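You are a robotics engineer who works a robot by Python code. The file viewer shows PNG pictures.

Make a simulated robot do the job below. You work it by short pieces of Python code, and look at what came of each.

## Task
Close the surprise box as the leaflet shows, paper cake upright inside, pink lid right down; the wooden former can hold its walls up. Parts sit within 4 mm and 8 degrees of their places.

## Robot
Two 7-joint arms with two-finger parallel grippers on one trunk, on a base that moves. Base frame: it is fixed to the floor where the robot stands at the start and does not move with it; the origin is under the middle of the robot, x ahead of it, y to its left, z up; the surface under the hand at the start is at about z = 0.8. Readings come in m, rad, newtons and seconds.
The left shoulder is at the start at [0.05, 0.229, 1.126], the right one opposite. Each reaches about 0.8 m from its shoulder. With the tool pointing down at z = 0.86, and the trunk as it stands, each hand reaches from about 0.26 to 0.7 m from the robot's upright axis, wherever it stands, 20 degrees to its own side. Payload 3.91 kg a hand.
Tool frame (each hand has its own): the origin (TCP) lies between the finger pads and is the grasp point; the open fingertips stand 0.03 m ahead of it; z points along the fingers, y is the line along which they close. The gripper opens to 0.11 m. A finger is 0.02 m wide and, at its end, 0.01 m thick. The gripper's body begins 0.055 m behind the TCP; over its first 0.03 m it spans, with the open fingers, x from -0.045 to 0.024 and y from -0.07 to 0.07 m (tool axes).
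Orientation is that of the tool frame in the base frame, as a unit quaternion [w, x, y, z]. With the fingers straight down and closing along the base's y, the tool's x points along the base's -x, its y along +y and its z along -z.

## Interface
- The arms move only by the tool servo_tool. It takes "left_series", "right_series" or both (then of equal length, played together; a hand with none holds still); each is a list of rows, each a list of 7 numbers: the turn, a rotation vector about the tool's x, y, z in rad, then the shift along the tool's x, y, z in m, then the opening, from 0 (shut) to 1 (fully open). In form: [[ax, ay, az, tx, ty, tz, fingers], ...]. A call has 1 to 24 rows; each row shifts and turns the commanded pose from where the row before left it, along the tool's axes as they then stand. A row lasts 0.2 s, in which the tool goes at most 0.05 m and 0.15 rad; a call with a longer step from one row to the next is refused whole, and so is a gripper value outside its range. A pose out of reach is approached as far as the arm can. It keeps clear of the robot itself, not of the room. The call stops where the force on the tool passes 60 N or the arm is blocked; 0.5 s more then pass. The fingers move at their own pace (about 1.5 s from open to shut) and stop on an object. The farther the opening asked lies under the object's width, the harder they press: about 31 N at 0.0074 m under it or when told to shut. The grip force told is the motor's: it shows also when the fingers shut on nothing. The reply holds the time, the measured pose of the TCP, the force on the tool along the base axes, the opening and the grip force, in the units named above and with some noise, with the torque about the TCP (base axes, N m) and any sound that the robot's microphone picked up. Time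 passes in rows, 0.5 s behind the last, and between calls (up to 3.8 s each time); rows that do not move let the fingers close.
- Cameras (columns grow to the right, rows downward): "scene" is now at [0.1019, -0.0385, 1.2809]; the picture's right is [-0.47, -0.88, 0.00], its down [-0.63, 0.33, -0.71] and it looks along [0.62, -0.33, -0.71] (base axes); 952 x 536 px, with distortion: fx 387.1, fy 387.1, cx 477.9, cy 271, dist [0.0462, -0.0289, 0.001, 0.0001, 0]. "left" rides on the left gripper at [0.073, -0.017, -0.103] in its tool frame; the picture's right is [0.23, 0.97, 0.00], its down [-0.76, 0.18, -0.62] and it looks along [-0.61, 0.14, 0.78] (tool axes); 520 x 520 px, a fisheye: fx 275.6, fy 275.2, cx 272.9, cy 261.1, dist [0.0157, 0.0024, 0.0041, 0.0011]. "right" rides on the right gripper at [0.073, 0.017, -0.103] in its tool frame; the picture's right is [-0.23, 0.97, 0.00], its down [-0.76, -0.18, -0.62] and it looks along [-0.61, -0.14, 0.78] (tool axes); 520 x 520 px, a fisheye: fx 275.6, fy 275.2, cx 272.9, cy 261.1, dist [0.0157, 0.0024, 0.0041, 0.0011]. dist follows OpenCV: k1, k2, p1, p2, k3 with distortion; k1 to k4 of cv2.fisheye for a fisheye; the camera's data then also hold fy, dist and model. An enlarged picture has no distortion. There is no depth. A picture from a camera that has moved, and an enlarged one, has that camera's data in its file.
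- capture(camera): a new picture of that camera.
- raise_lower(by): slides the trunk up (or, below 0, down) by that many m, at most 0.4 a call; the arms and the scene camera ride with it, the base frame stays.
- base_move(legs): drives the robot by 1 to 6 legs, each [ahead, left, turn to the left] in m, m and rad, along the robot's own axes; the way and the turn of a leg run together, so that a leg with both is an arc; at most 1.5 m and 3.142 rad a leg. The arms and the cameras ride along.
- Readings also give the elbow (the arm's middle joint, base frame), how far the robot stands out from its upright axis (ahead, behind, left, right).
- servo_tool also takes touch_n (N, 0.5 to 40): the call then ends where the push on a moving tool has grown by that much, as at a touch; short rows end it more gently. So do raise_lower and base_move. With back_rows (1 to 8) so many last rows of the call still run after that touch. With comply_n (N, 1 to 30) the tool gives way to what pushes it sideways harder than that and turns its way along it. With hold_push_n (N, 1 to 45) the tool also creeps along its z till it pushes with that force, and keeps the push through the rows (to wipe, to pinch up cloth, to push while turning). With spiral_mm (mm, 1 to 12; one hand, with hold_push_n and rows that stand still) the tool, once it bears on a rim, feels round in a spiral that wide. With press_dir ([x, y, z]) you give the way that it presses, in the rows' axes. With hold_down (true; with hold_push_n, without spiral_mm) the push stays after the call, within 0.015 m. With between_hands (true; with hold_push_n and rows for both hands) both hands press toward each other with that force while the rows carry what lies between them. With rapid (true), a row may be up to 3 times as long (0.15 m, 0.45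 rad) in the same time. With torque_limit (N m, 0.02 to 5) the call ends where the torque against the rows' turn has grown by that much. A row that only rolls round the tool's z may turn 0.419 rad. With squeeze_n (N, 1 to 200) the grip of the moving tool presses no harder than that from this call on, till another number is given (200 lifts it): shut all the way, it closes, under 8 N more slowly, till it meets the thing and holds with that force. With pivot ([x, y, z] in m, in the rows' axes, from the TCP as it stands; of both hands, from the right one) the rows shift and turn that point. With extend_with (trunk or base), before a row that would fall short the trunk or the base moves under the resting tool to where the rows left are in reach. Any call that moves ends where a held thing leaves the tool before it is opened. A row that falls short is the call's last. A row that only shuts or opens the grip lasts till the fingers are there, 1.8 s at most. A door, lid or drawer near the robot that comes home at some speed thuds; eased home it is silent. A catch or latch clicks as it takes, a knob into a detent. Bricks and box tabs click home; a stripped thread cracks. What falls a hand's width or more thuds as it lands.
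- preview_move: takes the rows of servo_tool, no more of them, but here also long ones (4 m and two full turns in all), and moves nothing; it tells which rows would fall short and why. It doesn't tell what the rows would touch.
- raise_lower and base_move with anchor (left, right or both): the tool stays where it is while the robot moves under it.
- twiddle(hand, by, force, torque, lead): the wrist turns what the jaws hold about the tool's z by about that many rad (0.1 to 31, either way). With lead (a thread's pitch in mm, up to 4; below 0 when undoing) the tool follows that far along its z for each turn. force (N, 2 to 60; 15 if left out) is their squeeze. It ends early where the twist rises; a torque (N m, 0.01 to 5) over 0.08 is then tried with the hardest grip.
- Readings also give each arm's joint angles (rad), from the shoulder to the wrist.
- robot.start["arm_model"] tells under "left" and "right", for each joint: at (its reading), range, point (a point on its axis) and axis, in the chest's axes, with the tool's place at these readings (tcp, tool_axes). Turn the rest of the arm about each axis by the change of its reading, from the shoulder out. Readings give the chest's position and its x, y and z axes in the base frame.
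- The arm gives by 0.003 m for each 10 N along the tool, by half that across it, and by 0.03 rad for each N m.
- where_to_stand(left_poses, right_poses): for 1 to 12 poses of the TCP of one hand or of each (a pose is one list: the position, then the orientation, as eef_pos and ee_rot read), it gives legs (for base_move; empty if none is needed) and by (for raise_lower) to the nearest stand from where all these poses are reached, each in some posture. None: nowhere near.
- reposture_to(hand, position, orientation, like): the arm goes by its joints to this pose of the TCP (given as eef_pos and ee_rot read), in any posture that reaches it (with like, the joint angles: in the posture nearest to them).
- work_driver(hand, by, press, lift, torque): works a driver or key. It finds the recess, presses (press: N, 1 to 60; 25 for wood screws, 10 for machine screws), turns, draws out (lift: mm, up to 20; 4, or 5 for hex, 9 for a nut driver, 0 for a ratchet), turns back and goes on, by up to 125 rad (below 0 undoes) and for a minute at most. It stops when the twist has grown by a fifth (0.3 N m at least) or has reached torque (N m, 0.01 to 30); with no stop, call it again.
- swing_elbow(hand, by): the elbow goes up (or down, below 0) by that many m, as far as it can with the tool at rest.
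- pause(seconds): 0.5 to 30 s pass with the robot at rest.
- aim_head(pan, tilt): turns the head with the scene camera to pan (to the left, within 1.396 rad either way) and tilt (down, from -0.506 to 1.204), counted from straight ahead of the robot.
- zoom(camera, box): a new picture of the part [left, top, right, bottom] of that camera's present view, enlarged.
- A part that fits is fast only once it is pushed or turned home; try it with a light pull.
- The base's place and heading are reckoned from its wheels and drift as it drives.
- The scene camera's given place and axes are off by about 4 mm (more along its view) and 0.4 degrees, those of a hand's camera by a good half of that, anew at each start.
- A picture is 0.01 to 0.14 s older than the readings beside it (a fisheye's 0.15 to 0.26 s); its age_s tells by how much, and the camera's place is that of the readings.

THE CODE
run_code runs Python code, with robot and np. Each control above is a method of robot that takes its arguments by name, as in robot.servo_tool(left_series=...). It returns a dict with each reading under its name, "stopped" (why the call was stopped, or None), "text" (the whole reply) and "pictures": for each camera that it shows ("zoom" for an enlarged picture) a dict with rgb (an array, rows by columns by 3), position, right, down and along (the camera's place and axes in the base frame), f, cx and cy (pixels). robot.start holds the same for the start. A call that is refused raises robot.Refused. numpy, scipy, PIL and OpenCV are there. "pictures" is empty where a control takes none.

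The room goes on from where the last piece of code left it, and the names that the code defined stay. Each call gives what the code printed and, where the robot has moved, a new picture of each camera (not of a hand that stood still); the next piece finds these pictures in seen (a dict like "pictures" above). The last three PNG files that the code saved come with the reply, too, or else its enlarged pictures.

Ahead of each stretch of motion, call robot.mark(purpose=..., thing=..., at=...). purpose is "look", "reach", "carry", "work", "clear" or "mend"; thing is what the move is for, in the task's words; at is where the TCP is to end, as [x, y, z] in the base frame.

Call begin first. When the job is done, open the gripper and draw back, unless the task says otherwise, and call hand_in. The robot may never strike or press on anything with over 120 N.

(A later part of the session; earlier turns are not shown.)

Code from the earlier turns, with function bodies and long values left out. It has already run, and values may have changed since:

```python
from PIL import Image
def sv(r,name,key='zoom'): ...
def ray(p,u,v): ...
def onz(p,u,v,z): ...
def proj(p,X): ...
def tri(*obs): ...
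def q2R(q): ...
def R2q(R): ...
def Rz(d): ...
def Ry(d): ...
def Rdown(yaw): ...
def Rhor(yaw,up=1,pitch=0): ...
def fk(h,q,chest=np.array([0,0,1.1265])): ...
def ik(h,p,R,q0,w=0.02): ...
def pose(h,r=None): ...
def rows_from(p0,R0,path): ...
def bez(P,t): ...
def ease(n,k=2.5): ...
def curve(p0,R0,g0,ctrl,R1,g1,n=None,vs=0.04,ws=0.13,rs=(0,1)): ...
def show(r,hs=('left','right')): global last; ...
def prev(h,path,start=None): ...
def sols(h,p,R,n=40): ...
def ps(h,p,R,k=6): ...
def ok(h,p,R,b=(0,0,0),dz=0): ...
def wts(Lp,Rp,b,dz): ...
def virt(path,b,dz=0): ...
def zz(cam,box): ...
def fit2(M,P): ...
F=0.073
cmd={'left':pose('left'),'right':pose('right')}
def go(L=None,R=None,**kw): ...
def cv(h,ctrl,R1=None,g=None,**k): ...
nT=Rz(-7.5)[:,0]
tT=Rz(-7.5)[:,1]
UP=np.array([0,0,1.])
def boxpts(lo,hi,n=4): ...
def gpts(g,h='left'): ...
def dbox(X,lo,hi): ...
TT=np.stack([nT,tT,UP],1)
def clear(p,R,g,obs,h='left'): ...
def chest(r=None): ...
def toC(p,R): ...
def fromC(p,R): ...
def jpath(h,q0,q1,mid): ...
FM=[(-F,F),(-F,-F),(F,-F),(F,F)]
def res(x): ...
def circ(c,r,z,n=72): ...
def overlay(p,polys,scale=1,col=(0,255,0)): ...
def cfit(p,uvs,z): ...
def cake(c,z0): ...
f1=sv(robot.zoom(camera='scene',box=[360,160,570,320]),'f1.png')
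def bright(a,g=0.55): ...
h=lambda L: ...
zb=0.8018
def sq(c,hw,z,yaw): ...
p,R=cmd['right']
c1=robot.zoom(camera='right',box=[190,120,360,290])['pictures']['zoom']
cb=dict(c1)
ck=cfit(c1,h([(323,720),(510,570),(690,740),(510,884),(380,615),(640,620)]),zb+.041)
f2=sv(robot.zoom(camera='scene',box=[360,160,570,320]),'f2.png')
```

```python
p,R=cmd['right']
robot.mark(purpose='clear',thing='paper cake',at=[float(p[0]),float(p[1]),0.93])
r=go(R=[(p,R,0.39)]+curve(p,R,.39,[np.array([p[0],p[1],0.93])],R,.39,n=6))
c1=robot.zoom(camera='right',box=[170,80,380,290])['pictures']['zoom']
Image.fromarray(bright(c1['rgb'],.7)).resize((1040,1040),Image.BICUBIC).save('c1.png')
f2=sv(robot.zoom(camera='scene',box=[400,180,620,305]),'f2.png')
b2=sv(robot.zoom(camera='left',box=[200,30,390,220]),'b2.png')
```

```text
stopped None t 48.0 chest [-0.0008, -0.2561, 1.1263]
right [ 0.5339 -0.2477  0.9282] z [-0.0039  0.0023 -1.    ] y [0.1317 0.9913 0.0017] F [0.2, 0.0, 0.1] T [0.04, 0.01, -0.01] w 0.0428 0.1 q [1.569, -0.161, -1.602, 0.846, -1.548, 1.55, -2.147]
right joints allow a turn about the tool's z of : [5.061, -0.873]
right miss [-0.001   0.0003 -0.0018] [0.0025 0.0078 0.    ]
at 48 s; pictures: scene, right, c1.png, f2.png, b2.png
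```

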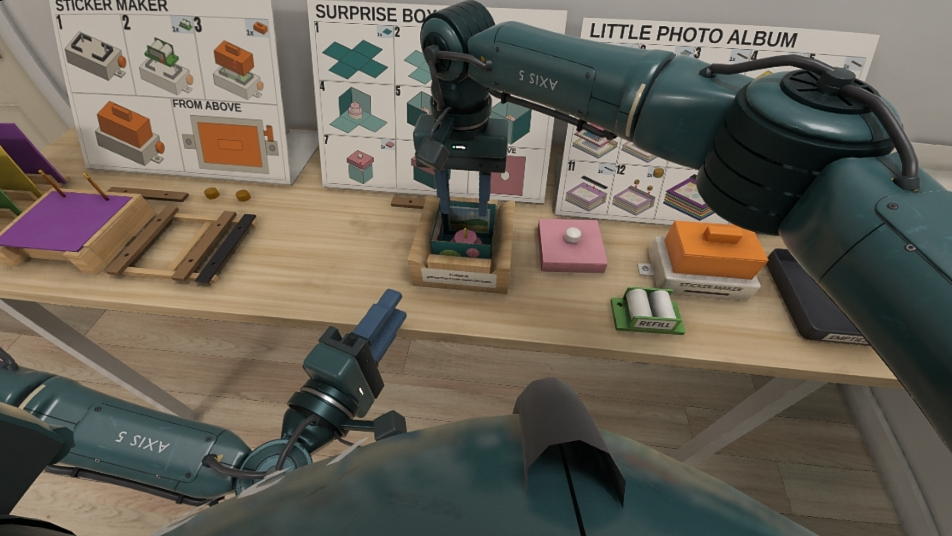

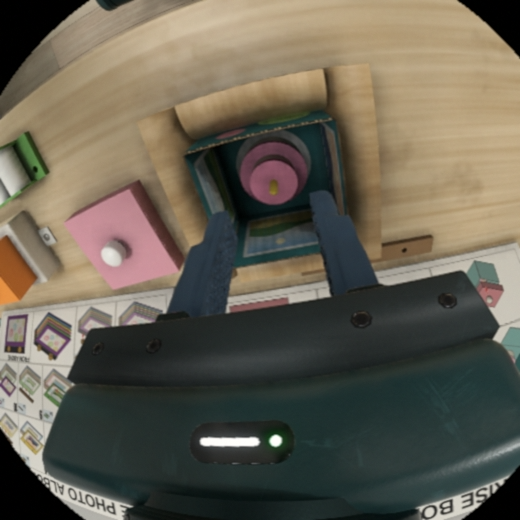

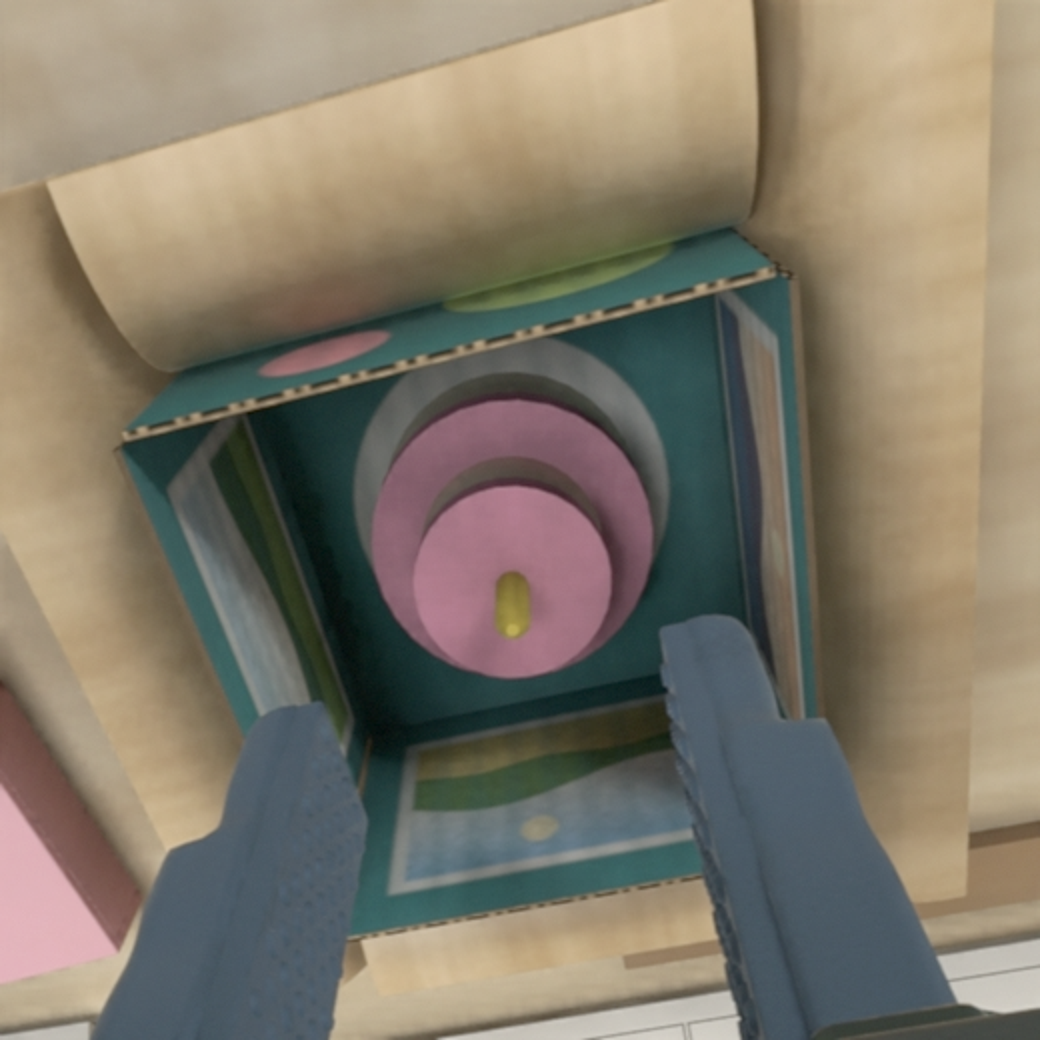

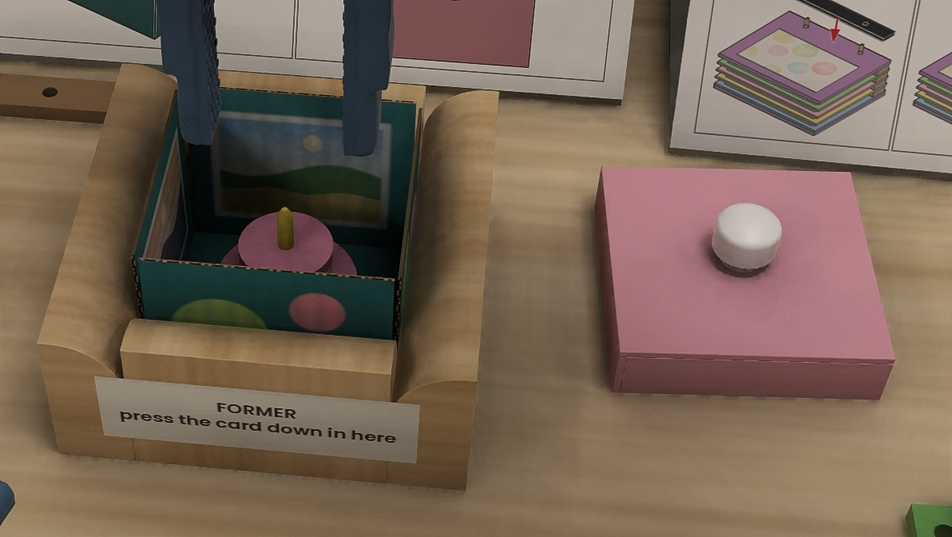

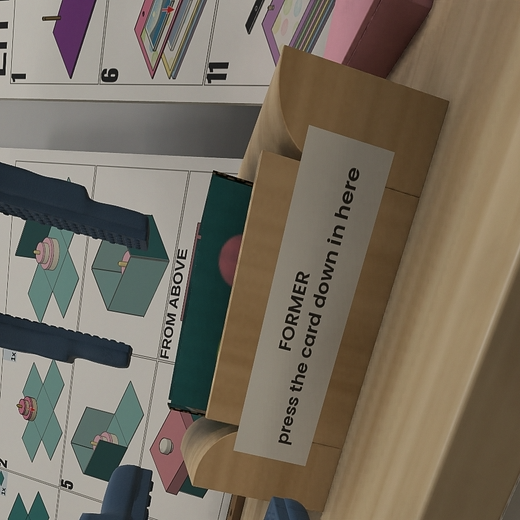

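```python
print('circle',cfit(c1,h([(354,490),(400,378),(553,338),(630,388),(670,485)]),zb),'cake',cfit(c1,h([(414,585),(512,486),(611,580),(512,678)]),zb+.041),cfit(c1,h([(372,540),(512,400),(654,535)]),zb+.023))
nt=lambda P:np.array([P@nT,P@tT]).round(4)
for nm,L in (('near',[(123,432),(774,264)]),('far',[(352,940),(702,879)]),('left',[(797,278),(824,715)]),('right',[(113,450),(243,742)])):
    print('hand',nm,[nt(onz(c1,*a,.8765)) for a in h(L)])
for nm,L in (('near',[(140,260),(394,281)]),('far',[(222,88),(414,101)]),('left',[(133,255),(176,92)]),('right',[(405,277),(421,105)])):
    print('scene',nm,[nt(onz(f2,*a,.881)) for a in L])
print('wall top z',tri((f2,394,281),(b2,213,170)),tri((f2,140,260),(b2,168,404)),'former',tri((f2,477,381),(b2,285,45)),tri((f2,466,489),(b2,449,99)))
LM=[(-.049,.049),(-.049,-.049),(.049,-.049),(.049,.049)]
for z in (.826,.827,.828):
    print('lid',z,fit2(LM,[onz(f2,*a,z) for a in [(618,351),(894,360),(851,172),(602,167)]]),onz(f2,618,351,z),onz(f2,894,360,z))
print(onz(f2,612,392,.805),onz(f2,881,400,.805))
fbox=f2;bbox=b2;cbox=c1
k=zz('scene',[530,205,620,280])
lc=fit2(LM,[onz(f2,*a,.827) for a in [(618,351),(894,360),(851,172),(602,167)]])[0]
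Image.fromarray(overlay(k,[circ(lc,.0125,.8335),circ(lc,.0125,.845),circ(lc,.009,.827)])).save('k.png')
```

```text
circle [ 0.5366 -0.2494  0.0323] cake [ 0.5371 -0.2495  0.0174] [ 0.5372 -0.2494  0.0266]
hand near [array([ 0.519 , -0.2198]), array([ 0.519, -0.134])]
hand far [array([ 0.6099, -0.2177]), array([ 0.6105, -0.1539])]
hand left [array([ 0.5212, -0.1313]), array([ 0.5829, -0.1314])]
hand right [array([ 0.5209, -0.2221]), array([ 0.5668, -0.2217])]
scene near [array([ 0.5183, -0.138 ]), array([ 0.5178, -0.2225])]
scene far [array([ 0.6084, -0.1515]), array([ 0.6087, -0.2218])]
scene left [array([ 0.5204, -0.1353]), array([ 0.6043, -0.1352])]
scene right [array([ 0.52  , -0.2259]), array([ 0.6068, -0.2245])]
wall top z (array([ 0.4894, -0.2907,  0.8738]), [0.0026, 0.0026]) (array([ 0.5032, -0.2033,  0.8737]), [0.0001, 0.0001]) former (array([ 0.4582, -0.3166,  0.8582]), [0.0023, 0.0023]) (array([ 0.4586, -0.3168,  0.7976]), [0.003, 0.003])
lid 0.826 (array([ 0.5465, -0.4231]), np.float64(-3.57), np.float64(1.0045), np.float64(0.0005)) [ 0.5006 -0.3708  0.826 ] [ 0.4941 -0.469   0.826 ]
lid 0.827 (array([ 0.5455, -0.4228]), np.float64(-3.57), np.float64(1.0022), np.float64(0.0005)) [ 0.4998 -0.3706  0.827 ] [ 0.4933 -0.4686  0.827 ]
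lid 0.828 (array([ 0.5446, -0.4224]), np.float64(-3.57), np.float64(1.0), np.float64(0.0005)) [ 0.4989 -0.3704  0.828 ] [ 0.4924 -0.4681  0.828 ]
[ 0.4991 -0.3711  0.805 ] [ 0.493  -0.4693  0.805 ]
at 48 s; pictures: k.png
```

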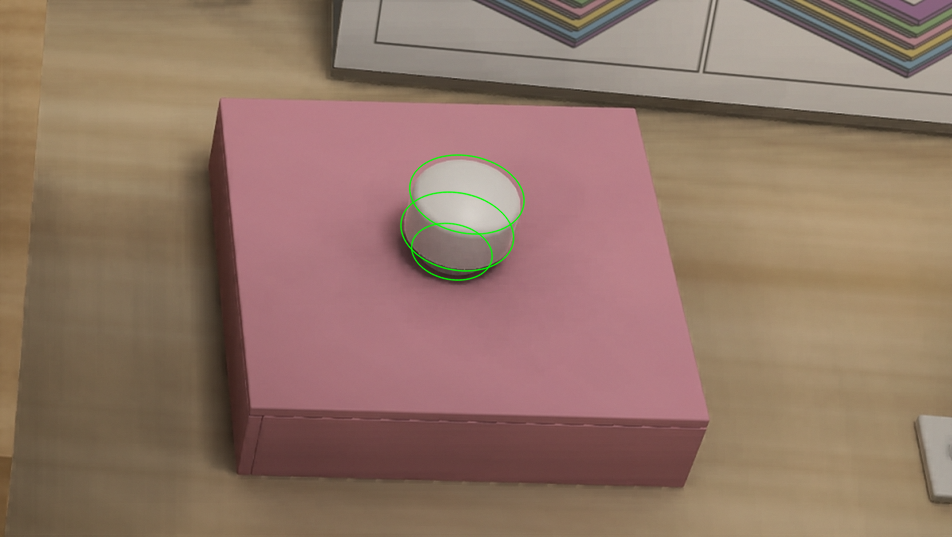

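```python
Rl_=Rdown(-3.6);tgt=np.array([0.5445,-0.4213,0.870])
path=cv('right',[[0.54,-0.35,0.935],[0.5445,-0.4213,0.945],tgt],Rl_,0.39,vs=0.035)
ob2=[([0.493,-0.253,0.8],[0.64,-0.105,0.859]),([0.519,-0.225,0.8],[0.611,-0.132,0.877])]
print([round(float(clear(*m,ob2,'right')),3) for m in path])
robot.mark(purpose='reach',thing='pink lid',at=[0.5445,-0.4213,0.8555])
r=go(R=path+[path[-1]])
c1=robot.zoom(camera='right',box=[160,90,380,310])['pictures']['zoom']
Image.fromarray(c1['rgb']).resize((1040,1040),Image.BICUBIC).save('c1.png')
```

```text
[0.022, 0.023, 0.025, 0.026, 0.04, 0.046, 0.053, 0.056, 0.057]
stopped None t 50.4 chest [-0.0008, -0.2562, 1.1263]
right [ 0.5451 -0.4219  0.8718] z [ 0.0039 -0.0021 -1.    ] y [ 0.064   0.9979 -0.0019] F [0.9, 0.2, 0.9] T [-0.02, 0.01, -0.01] w 0.0428 0.1 q [1.487, 0.279, -1.642, 1.124, -1.607, 1.45, -2.37]
right joints allow a turn about the tool's z of : [5.411, -0.524]
right miss [ 0.0006 -0.0006  0.0018] [-0.0021 -0.0039 -0.0012]
at 50 s; pictures: scene, right, c1.png
```

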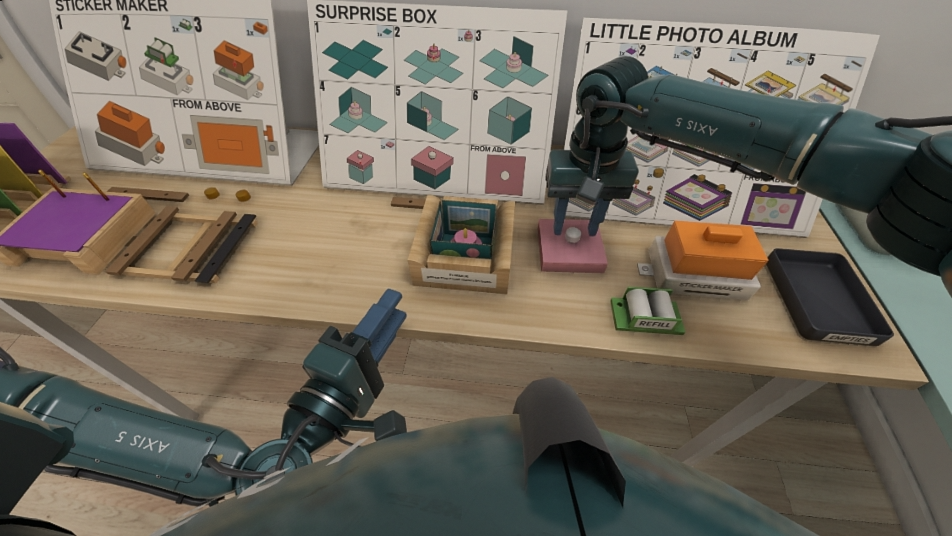

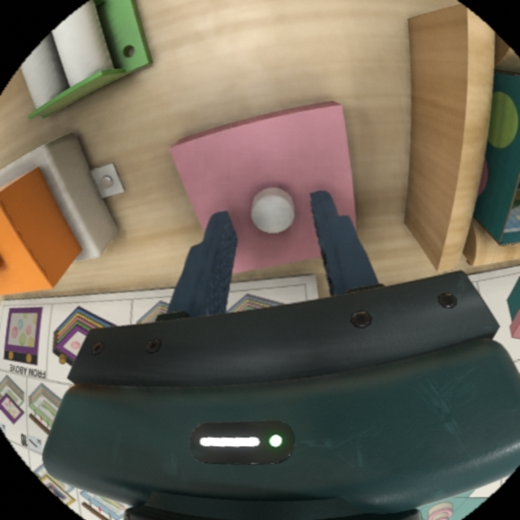

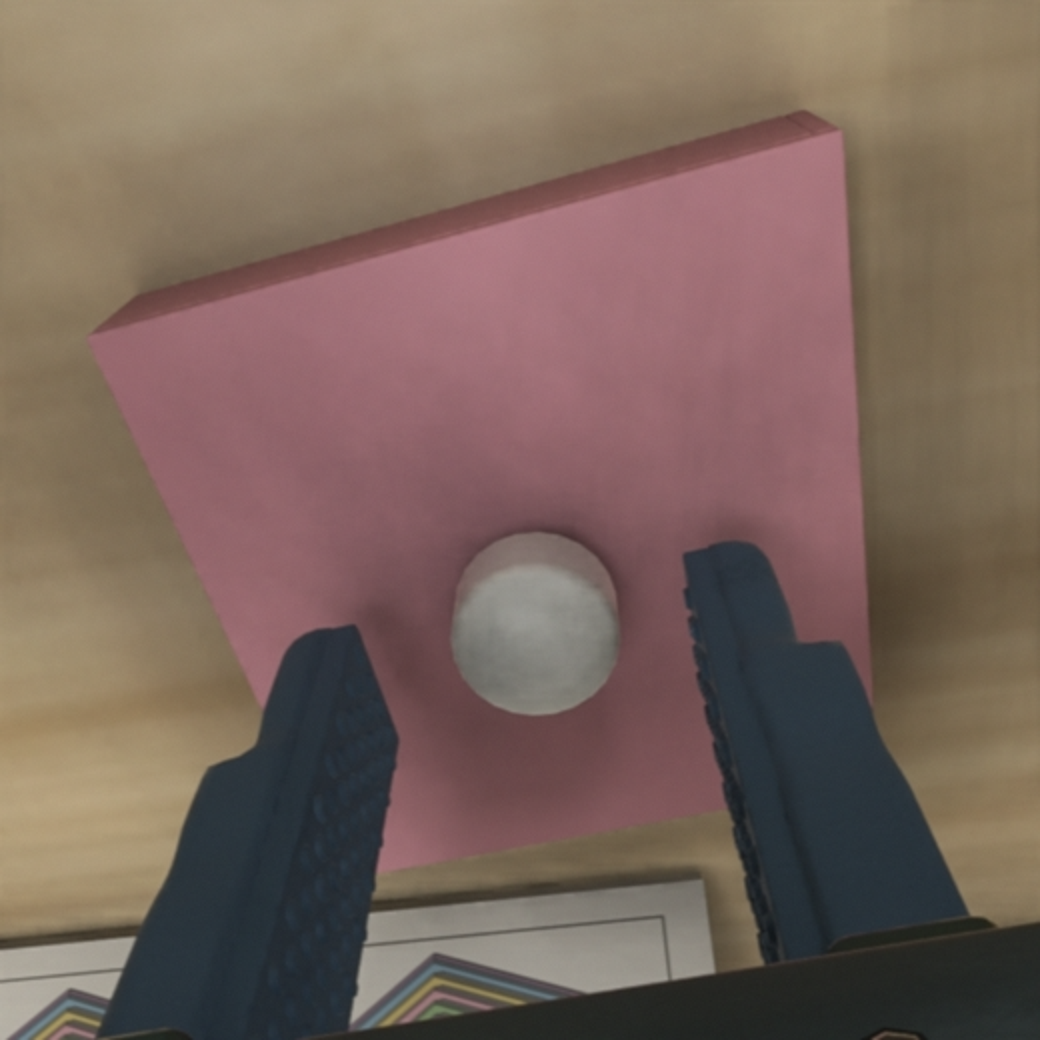

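```python
p,R=cmd['right']
A,B,C,D=[onz(c1,*a,.8225) for a in h([(841,130),(87,338),(382,873),(724,811)])]
print(A,B,np.linalg.norm(A-B),np.degrees(np.arctan2(-(A-B)[0],(A-B)[1])),C,D)
nn=Rz(-3.6)[:,0];print('depth',(C-B)@nn,(D-A)@nn);cen=(A+B)/2+nn*((C+D-A-B)@nn)/4
kn=cfit(c1,h([(451,636),(620,632),(537,716)]),.839)
mid=np.mean([onz(c1,*a,p[2]-.03) for a in h([(354,624),(399,738),(683,553),(699,673)])],0)
print('lid',cen,'knob',kn,'tips',mid)
d=np.clip(kn[:2]-mid[:2],-.003,.003);print(d)
pg=np.r_[p[:2]+d,0.8555]
r=go(R=curve(p,R,.39,[pg],Rl_,.33,n=3)+[(pg,Rl_,0.0),(pg,Rl_,0.0)],squeeze_n=20)
c1=robot.zoom(camera='right',box=[150,80,390,320])['pictures']['zoom']
Image.fromarray(c1['rgb']).resize((1040,1040),Image.BICUBIC).save('c1.png')
f2=sv(robot.zoom(camera='scene',box=[400,180,620,305]),'f2.png')
```

```text
[ 0.4989 -0.369   0.8225] [ 0.4935 -0.4681  0.8225] 0.09922788906015488 -3.098869234785015 [ 0.5933 -0.466   0.8225] [ 0.5971 -0.4014  0.8225]
depth 0.09951680161625304 0.10004359972292758
lid [ 0.546  -0.4217  0.8225] knob [ 0.5461 -0.4213  0.0121] tips [ 0.5453 -0.4218  0.8418]
[0.0009 0.0005]
stopped None t 52.6 chest [-0.0008, -0.2562, 1.1263]
right [ 0.5469 -0.4227  0.856 ] z [ 0.0019 -0.0041 -1.    ] y [ 0.064   0.9979 -0.0039] F [-0.2, 0.0, 0.2] T [-0.01, -0.04, -0.01] w 0.0226 18.1 q [1.461, 0.271, -1.653, 1.098, -1.62, 1.426, -2.384]
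left_mean force : [-0.23, -0.13, 0.07]
right_mean force : [-0.35, 0.08, 0.05]
right joints allow a turn about the tool's z of : [5.411, -0.524]
right miss [ 0.0009 -0.0013  0.0005] [-0.0041 -0.0019 -0.0012]
at 53 s; pictures: scene, right, c1.png, f2.png
```

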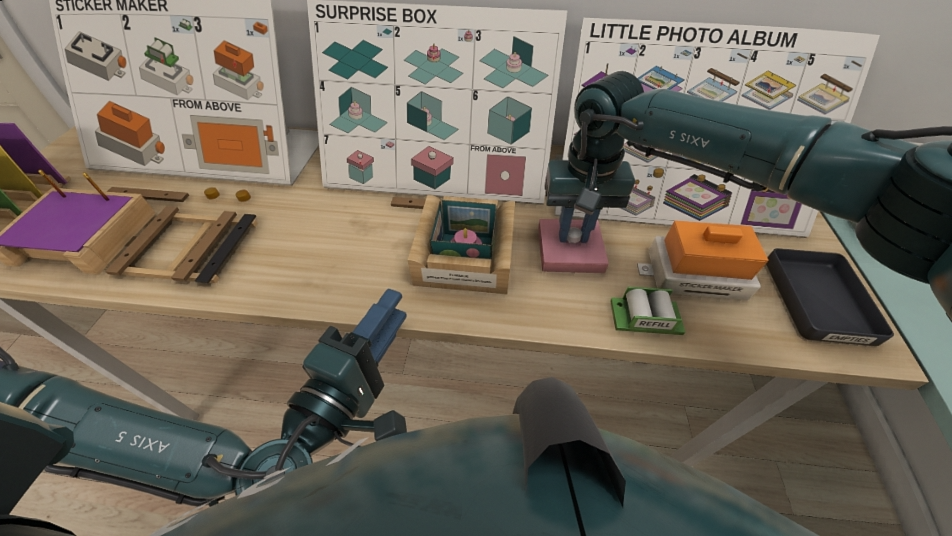

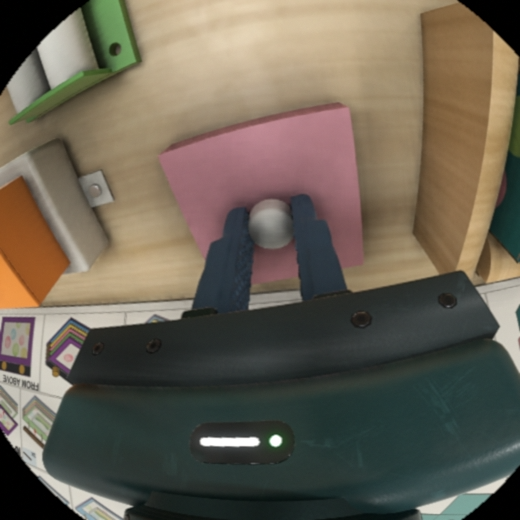

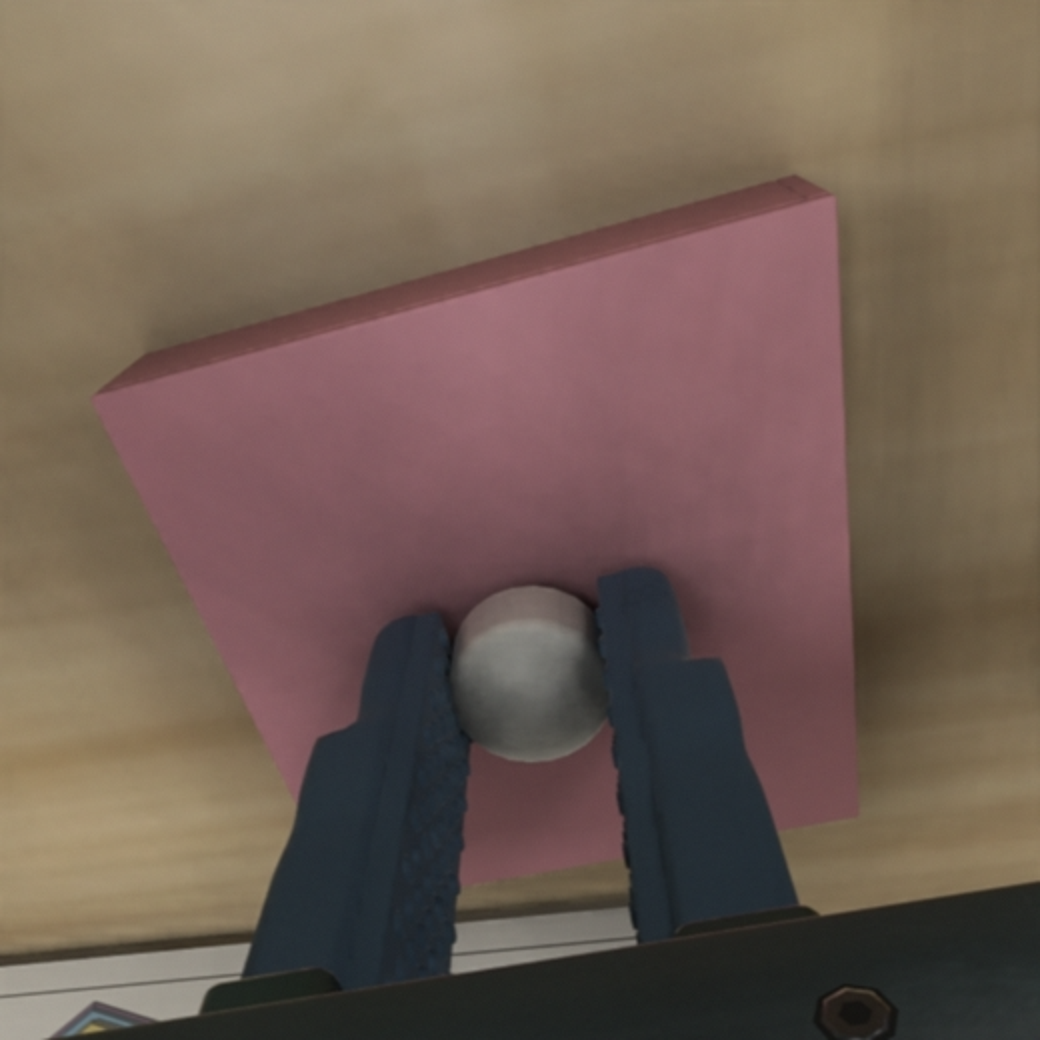

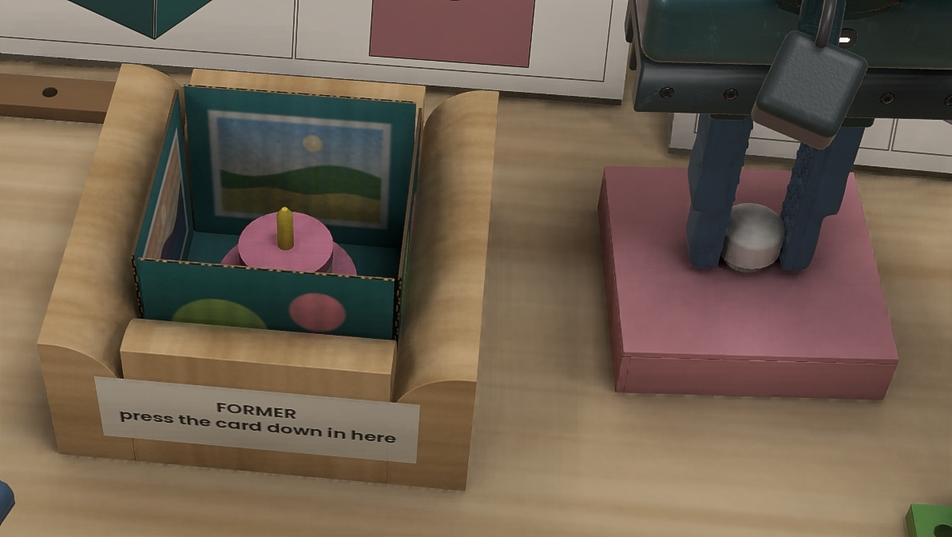

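```python
p,R=cmd['right'];clid=c1;pLid=p.copy()
tgt=np.array([0.537,-0.2505,0.9385]);Rt=Rz(-4.1)@R
path=cv('right',[p+UP*0.13,tgt+UP*0.055+[0,-0.015,0],tgt],Rt,vs=0.03)
LP_=boxpts([-.049,-.049,.034],[.049,.049,.056],9)
print([round(float(min(dbox((LP_@R_.T+p_)@TT,*o) for o in ob2)),3) for p_,R_,g in path])
robot.mark(purpose='carry',thing='pink lid',at=[0.537,-0.2495,0.911])
r=go(R=path+[path[-1]])
c1=robot.zoom(camera='right',box=[90,40,430,380])['pictures']['zoom']
Image.fromarray(c1['rgb']).resize((1040,1040),Image.BICUBIC).save('c1.png')
f2=sv(robot.zoom(camera='scene',box=[400,180,620,305]),'f2.png')
b2=robot.zoom(camera='left',box=[200,30,390,220])['pictures']['zoom']
Image.fromarray(b2['rgb']).resize((1040,1040),Image.BICUBIC).save('b2.png')
```

```text
[0.043, 0.041, 0.032, 0.026, 0.032, 0.031, 0.037, 0.036, 0.027, 0.013, 0.005]
stopped None t 55.3 chest [-0.0008, -0.2561, 1.1263]
right [ 0.5369 -0.2499  0.9396] z [-0.0004 -0.006  -1.    ] y [ 0.1297  0.9915 -0.006 ] F [-0.3, -0.9, -0.5] T [-0.01, 0.03, -0.02] w 0.0226 18.5 q [1.587, -0.168, -1.592, 0.827, -1.545, 1.569, -2.159]
right joints allow a turn about the tool's z of : [5.061, -0.698]
right miss [-0.0001  0.0006  0.0011] [-0.0018  0.002   0.0055]
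at 55 s; pictures: scene, right, c1.png, f2.png, b2.png
```

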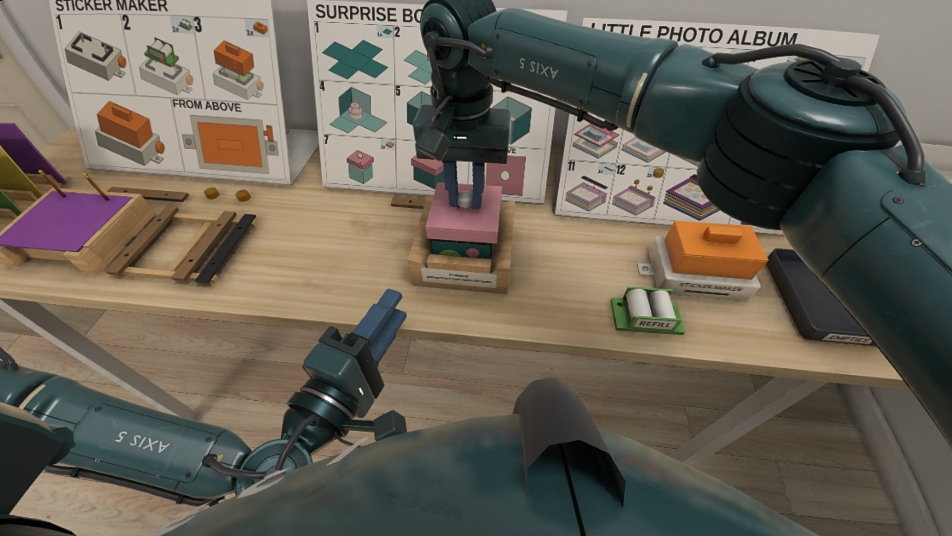

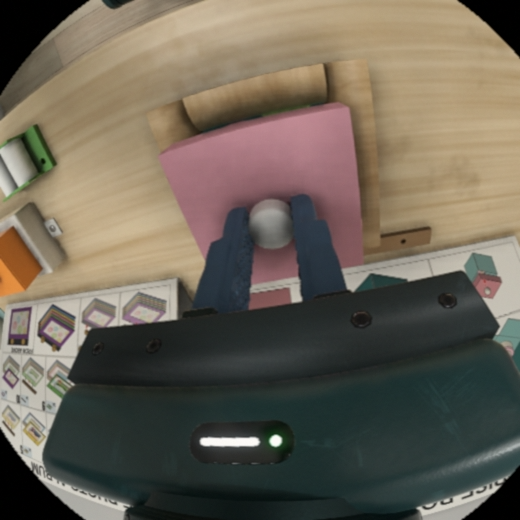

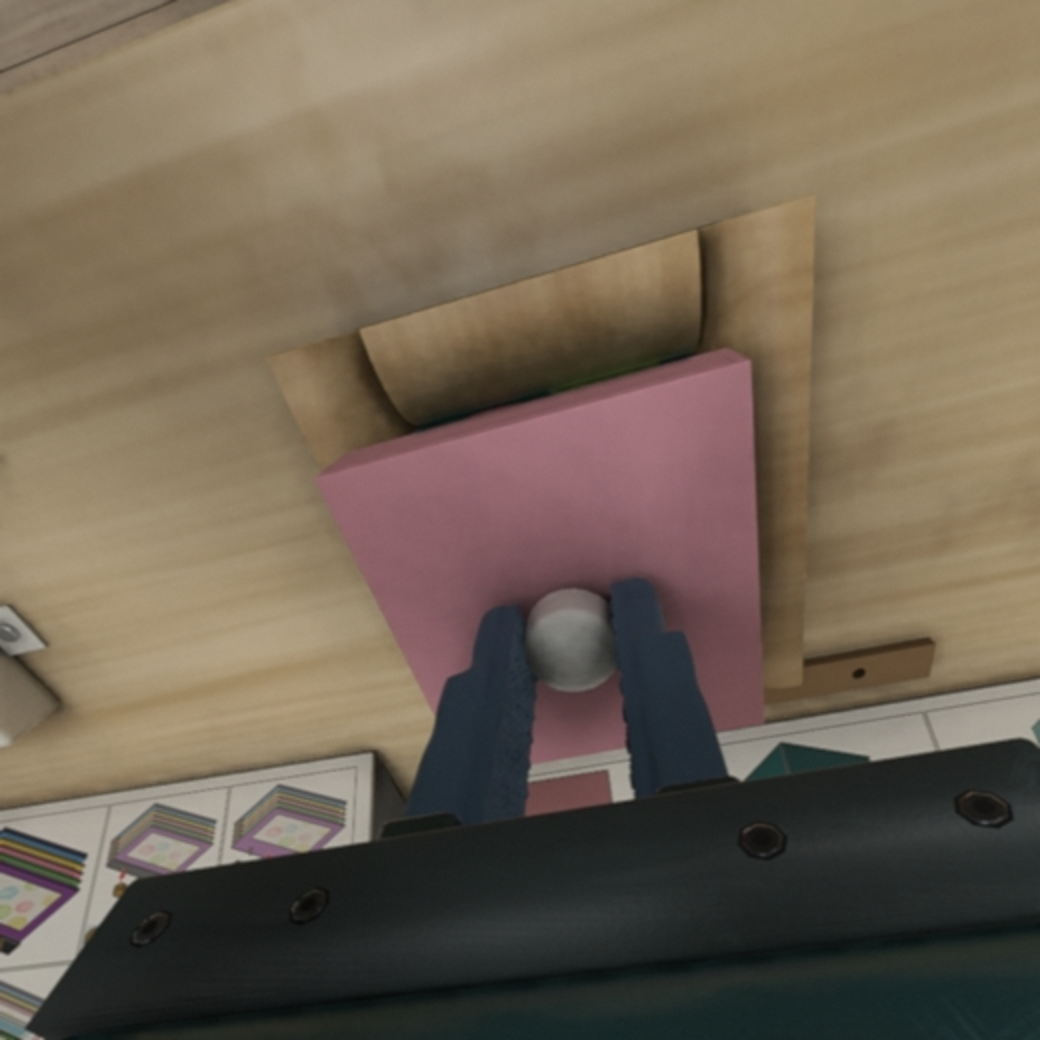

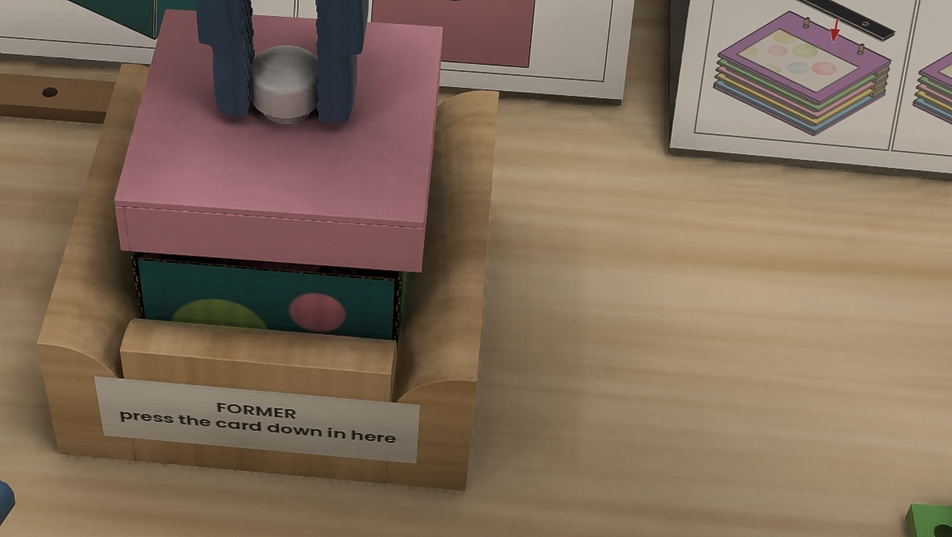

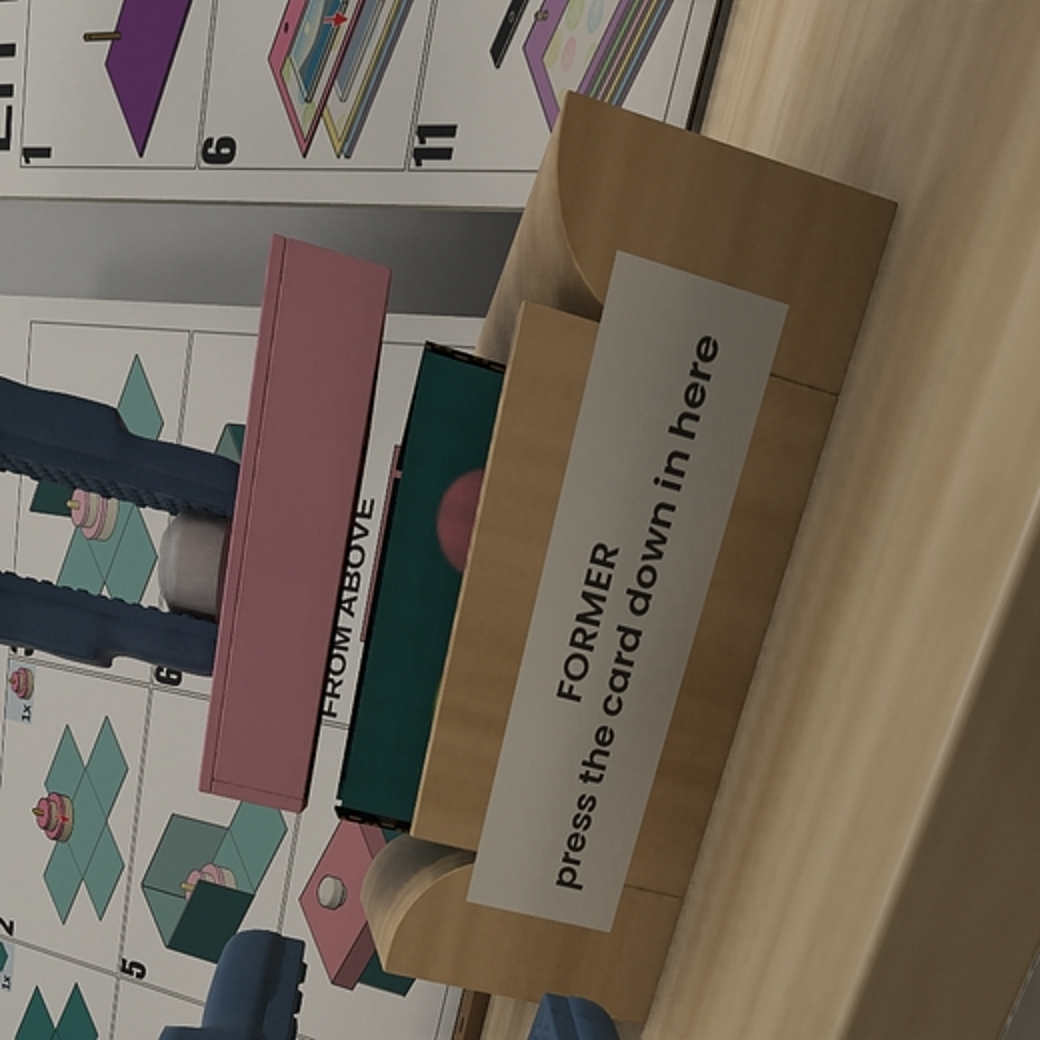

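```python
p,R=cmd['right'];zt=p[2]-0.033
ntz=lambda P:np.array([P@nT,P@tT,P[2]]).round(4)
lid=fit2([LM[0],LM[1],LM[3]],[onz(c1,*a,zt) for a in h([(750,361),(317,476),(764,723)])])
fm=fit2([FM[0],FM[1],FM[3],(-F,.045),(-F,-.045)],[onz(c1,*a,.858) for a in h([(815,196),(268,358),(803,685),(698,230),(360,330)])])
print('hand',lid,fm,nt(np.r_[lid[0]-fm[0],0]))
lid=fit2(LM,[onz(f2,*a,zt+.0045) for a in [(115,201),(424,222),(443,27),(166,10)]]);print('scene',lid,nt(np.r_[lid[0],0]),'box (0.5633,-0.1803)',nt(np.array([.5383,-.2516,0])))
T=lambda a,b:ntz(tri((f2,*a),(b2,*h([b])[0]))[0])
print('lid bottom L,R',T((121,250),(301,812)),T((421,272),(392,268)))
print('lid top L,R',T((115,201),(199,790)),T((424,222),(275,233)))
print('near wall top L,R',T((140,261),(337,806)),T((394,282),(425,348)))
print('former',T((121,351),(411,836)),T((391,373),(523,300)))
```

```text
hand (array([ 0.5373, -0.2523]), np.float64(-7.2), np.float64(1.0135), np.float64(0.0003)) (array([ 0.539 , -0.2498]), np.float64(-7.56), np.float64(1.0201), np.float64(0.0005)) [-0.0014 -0.0027]
scene (array([ 0.5353, -0.2539]), np.float64(-6.92), np.float64(1.0008), np.float64(0.0002)) [ 0.5639 -0.1819] box (0.5633,-0.1803) [ 0.5665 -0.1792]
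lid bottom L,R [ 0.521  -0.1323  0.882 ] [ 0.5196 -0.2329  0.8829]
lid top L,R [ 0.5199 -0.1325  0.9054] [ 0.5195 -0.2329  0.9057]
near wall top L,R [ 0.5248 -0.1362  0.8738] [ 0.5233 -0.2238  0.8736]
former [ 0.498  -0.1337  0.8577] [ 0.4961 -0.2255  0.8586]
at 55 s; pictures: none, as the robot has not moved
```

```python
p1=p+nT*0.0007+tT*0.0025-UP*0.0065
path=cv('right',[p1],Rz(-0.45)@R,n=3)
r=go(R=path+[path[-1]])
c1=robot.zoom(camera='right',box=[90,40,430,380])['pictures']['zoom']
Image.fromarray(c1['rgb']).resize((1040,1040),Image.BICUBIC).save('c1.png')
f3=sv(robot.zoom(camera='scene',box=[385,185,543,295]),'f3.png')
b2=robot.zoom(camera='left',box=[200,30,390,220])['pictures']['zoom']
Image.fromarray(b2['rgb']).resize((1040,1040),Image.BICUBIC).save('b2.png')
```

```text
stopped None t 56.3 chest [-0.0007, -0.2562, 1.1263]
right [ 0.5385 -0.248   0.933 ] z [-0.0004 -0.006  -1.    ] y [ 0.1396  0.9902 -0.006 ] F [-0.5, -0.2, 0.1] T [0.01, 0.01, 0.01] w 0.0226 18.1 q [1.574, -0.182, -1.599, 0.806, -1.55, 1.559, -2.159]
right joints allow a turn about the tool's z of : [5.061, -0.698]
right miss [ 0.0006 -0.0005 -0.0001] [-0.     -0.     -0.0021]
at 56 s; pictures: scene, right, c1.png, f3.png, b2.png
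```

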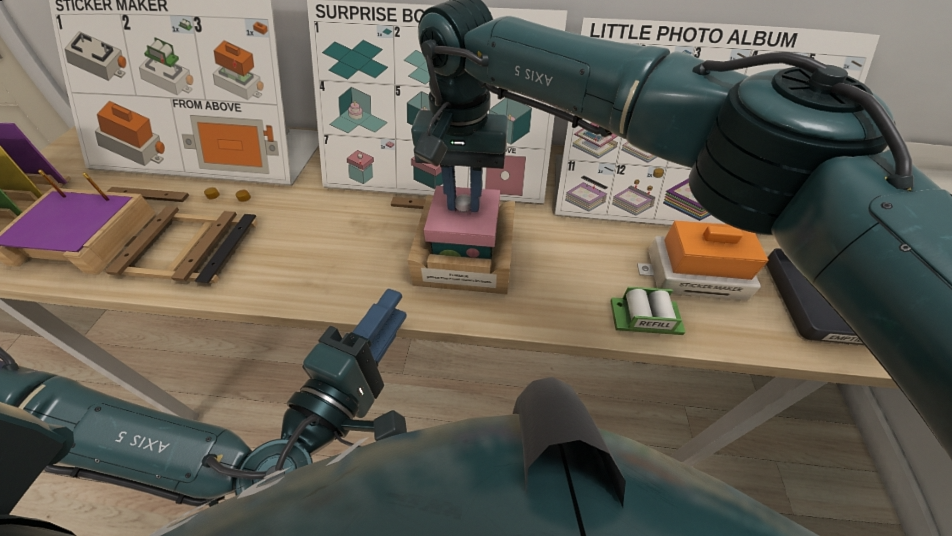

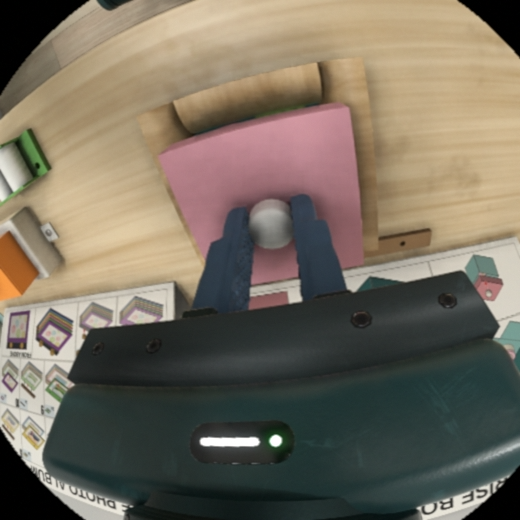

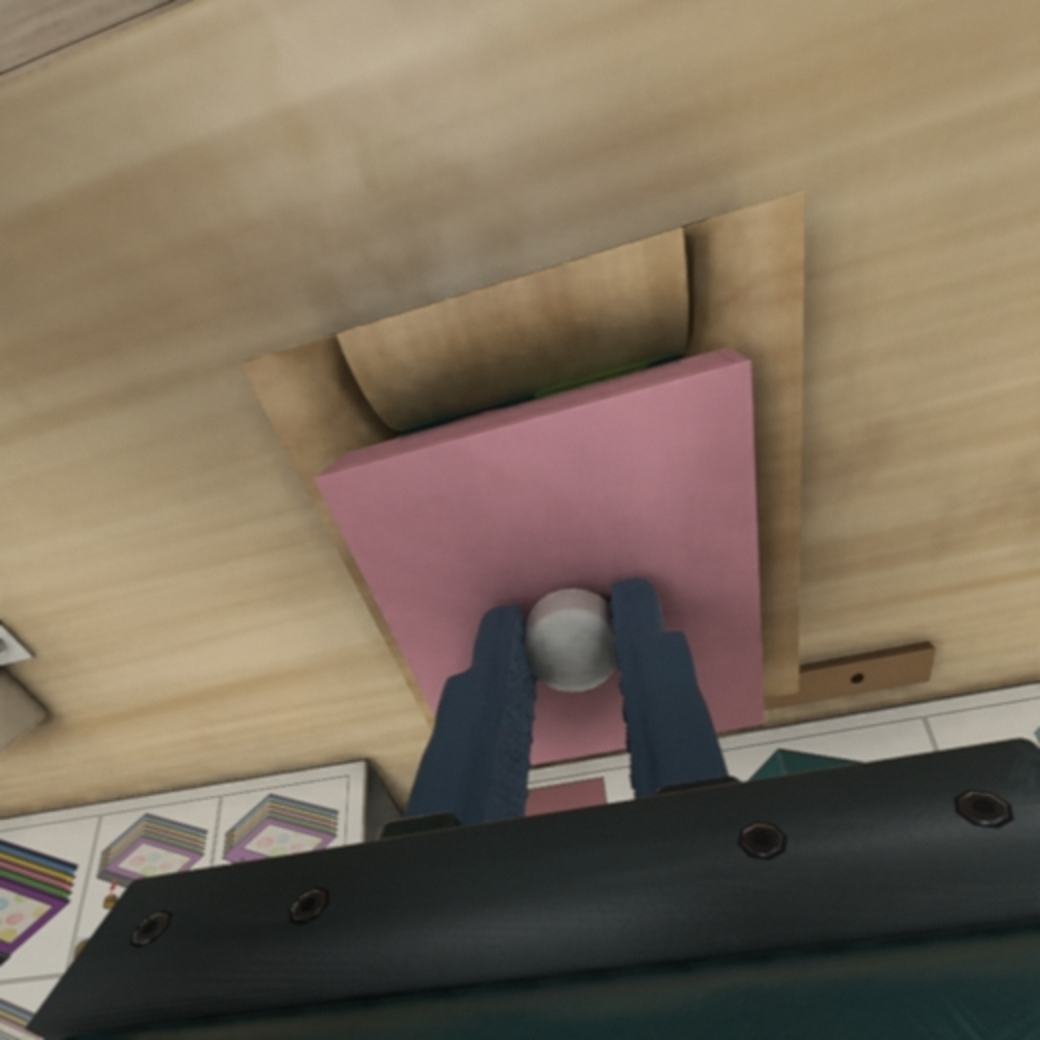

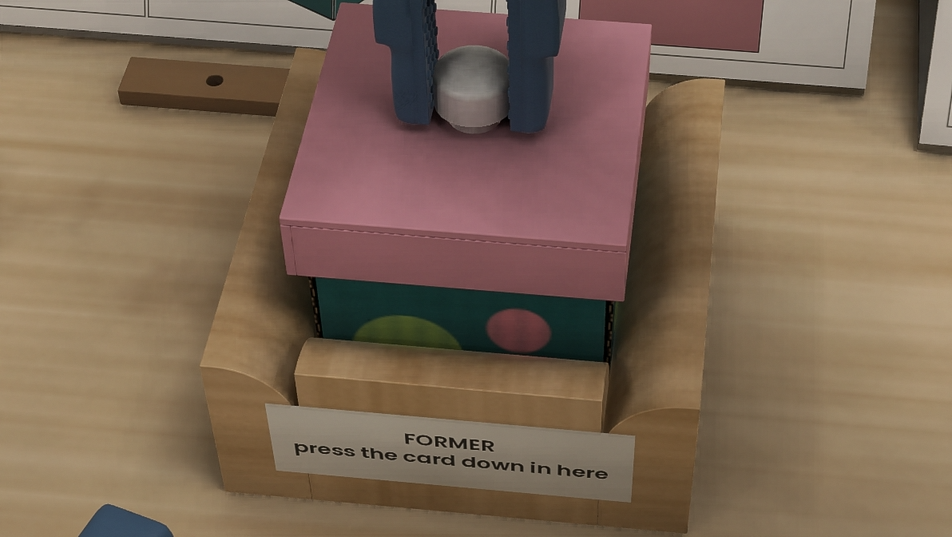

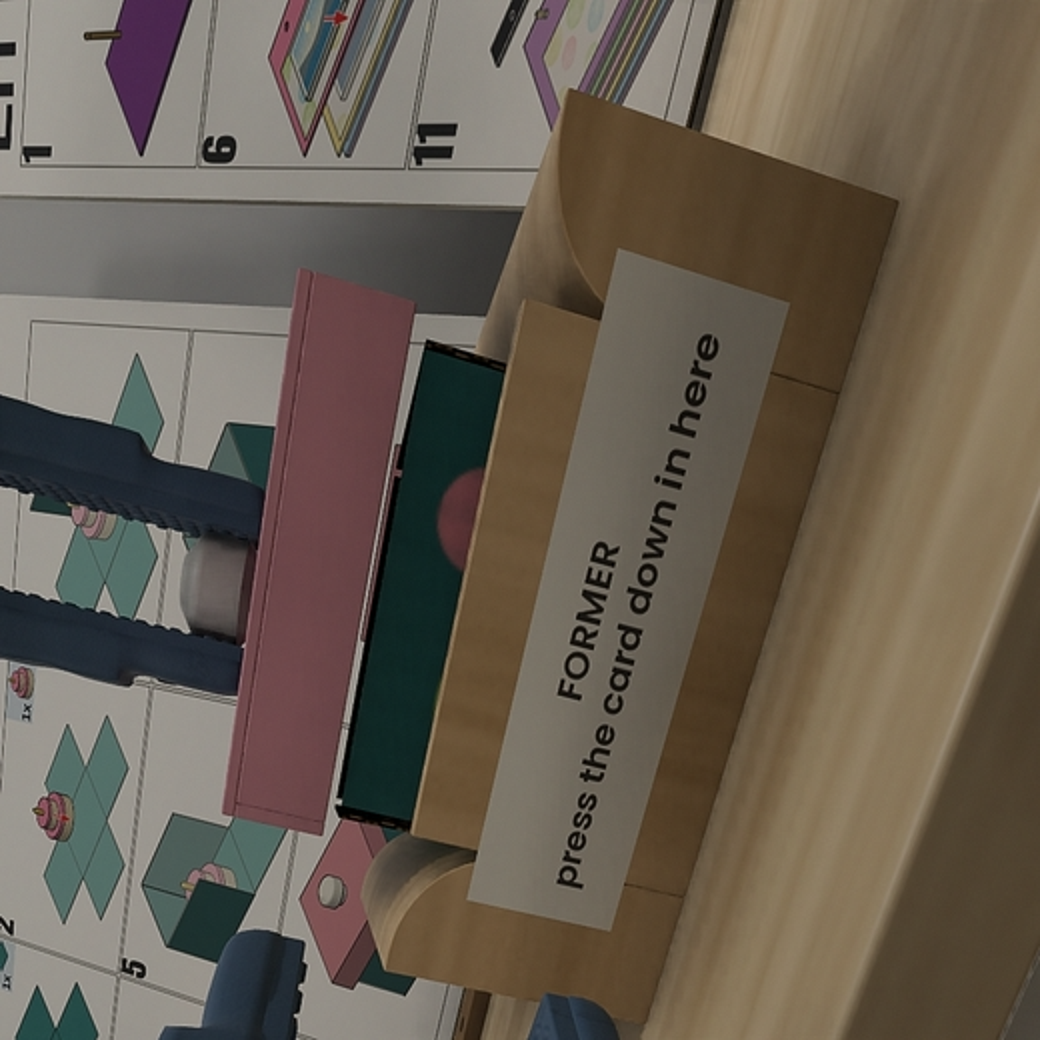

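```python
p,R=cmd['right'];zt=p[2]-0.033
lid=fit2([LM[0],LM[1],LM[3]],[onz(c1,*a,zt) for a in h([(750,361),(317,476),(764,723)])])
fm=fit2([FM[0],FM[1],FM[3],(-F,.045),(-F,-.045)],[onz(c1,*a,.858) for a in h([(805,190),(243,362),(799,693),(683,227),(336,335)])])
print('hand',lid,fm,nt(np.r_[lid[0]-fm[0],0]))
lid=fit2(LM,[onz(f3,*a,zt+.0045) for a in [(279,218),(628,246),(652,24),(338,3)]]);print('scene',lid,nt(np.r_[lid[0],0]))
T=lambda a,b,f=f3:ntz(tri((f,*a),(b2,*h([b])[0]))[0])
print('lid bottom L,R',T((287,274),(321,835)),T((624,301),(415,301)))
print('near wall top L,R',T((140,261),(337,806),f2),T((394,282),(425,348),f2))
print('scene only lid bottom',nt(onz(f3,287,274,.8815)),nt(onz(f3,624,301,.8815)))
for nm,L in (('near',[(140,261),(394,282)]),('far',[(186,85),(414,101)]),('left',[(133,255),(176,92)]),('right',[(404,277),(420,105)])):
    print('scene',nm,[nt(onz(fbox,*a,.8787)) for a in L])
```

```text
hand (array([ 0.5372, -0.2491]), np.float64(-7.67), np.float64(1.0063), np.float64(0.0002)) (array([ 0.5373, -0.2503]), np.float64(-7.67), np.float64(1.0129), np.float64(0.0005)) [-0.0003  0.0012]
scene (array([ 0.5358, -0.2509]), np.float64(-7.37), np.float64(1.0031), np.float64(0.0005)) [ 0.5639 -0.1788]
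lid bottom L,R [ 0.5206 -0.1288  0.8764] [ 0.5187 -0.2292  0.8771]
near wall top L,R [ 0.5249 -0.1362  0.8737] [ 0.5234 -0.2237  0.8735]
scene only lid bottom [ 0.5158 -0.1297] [ 0.5156 -0.2279]
scene near [array([ 0.5201, -0.1375]), array([ 0.5196, -0.2224])]
scene far [array([ 0.6114, -0.1375]), array([ 0.6114, -0.2216])]
scene left [array([ 0.5226, -0.1347]), array([ 0.607 , -0.1346])]
scene right [array([ 0.5222, -0.2254]), array([ 0.6094, -0.224 ])]
at 56 s; pictures: none, as the robot has not moved
```

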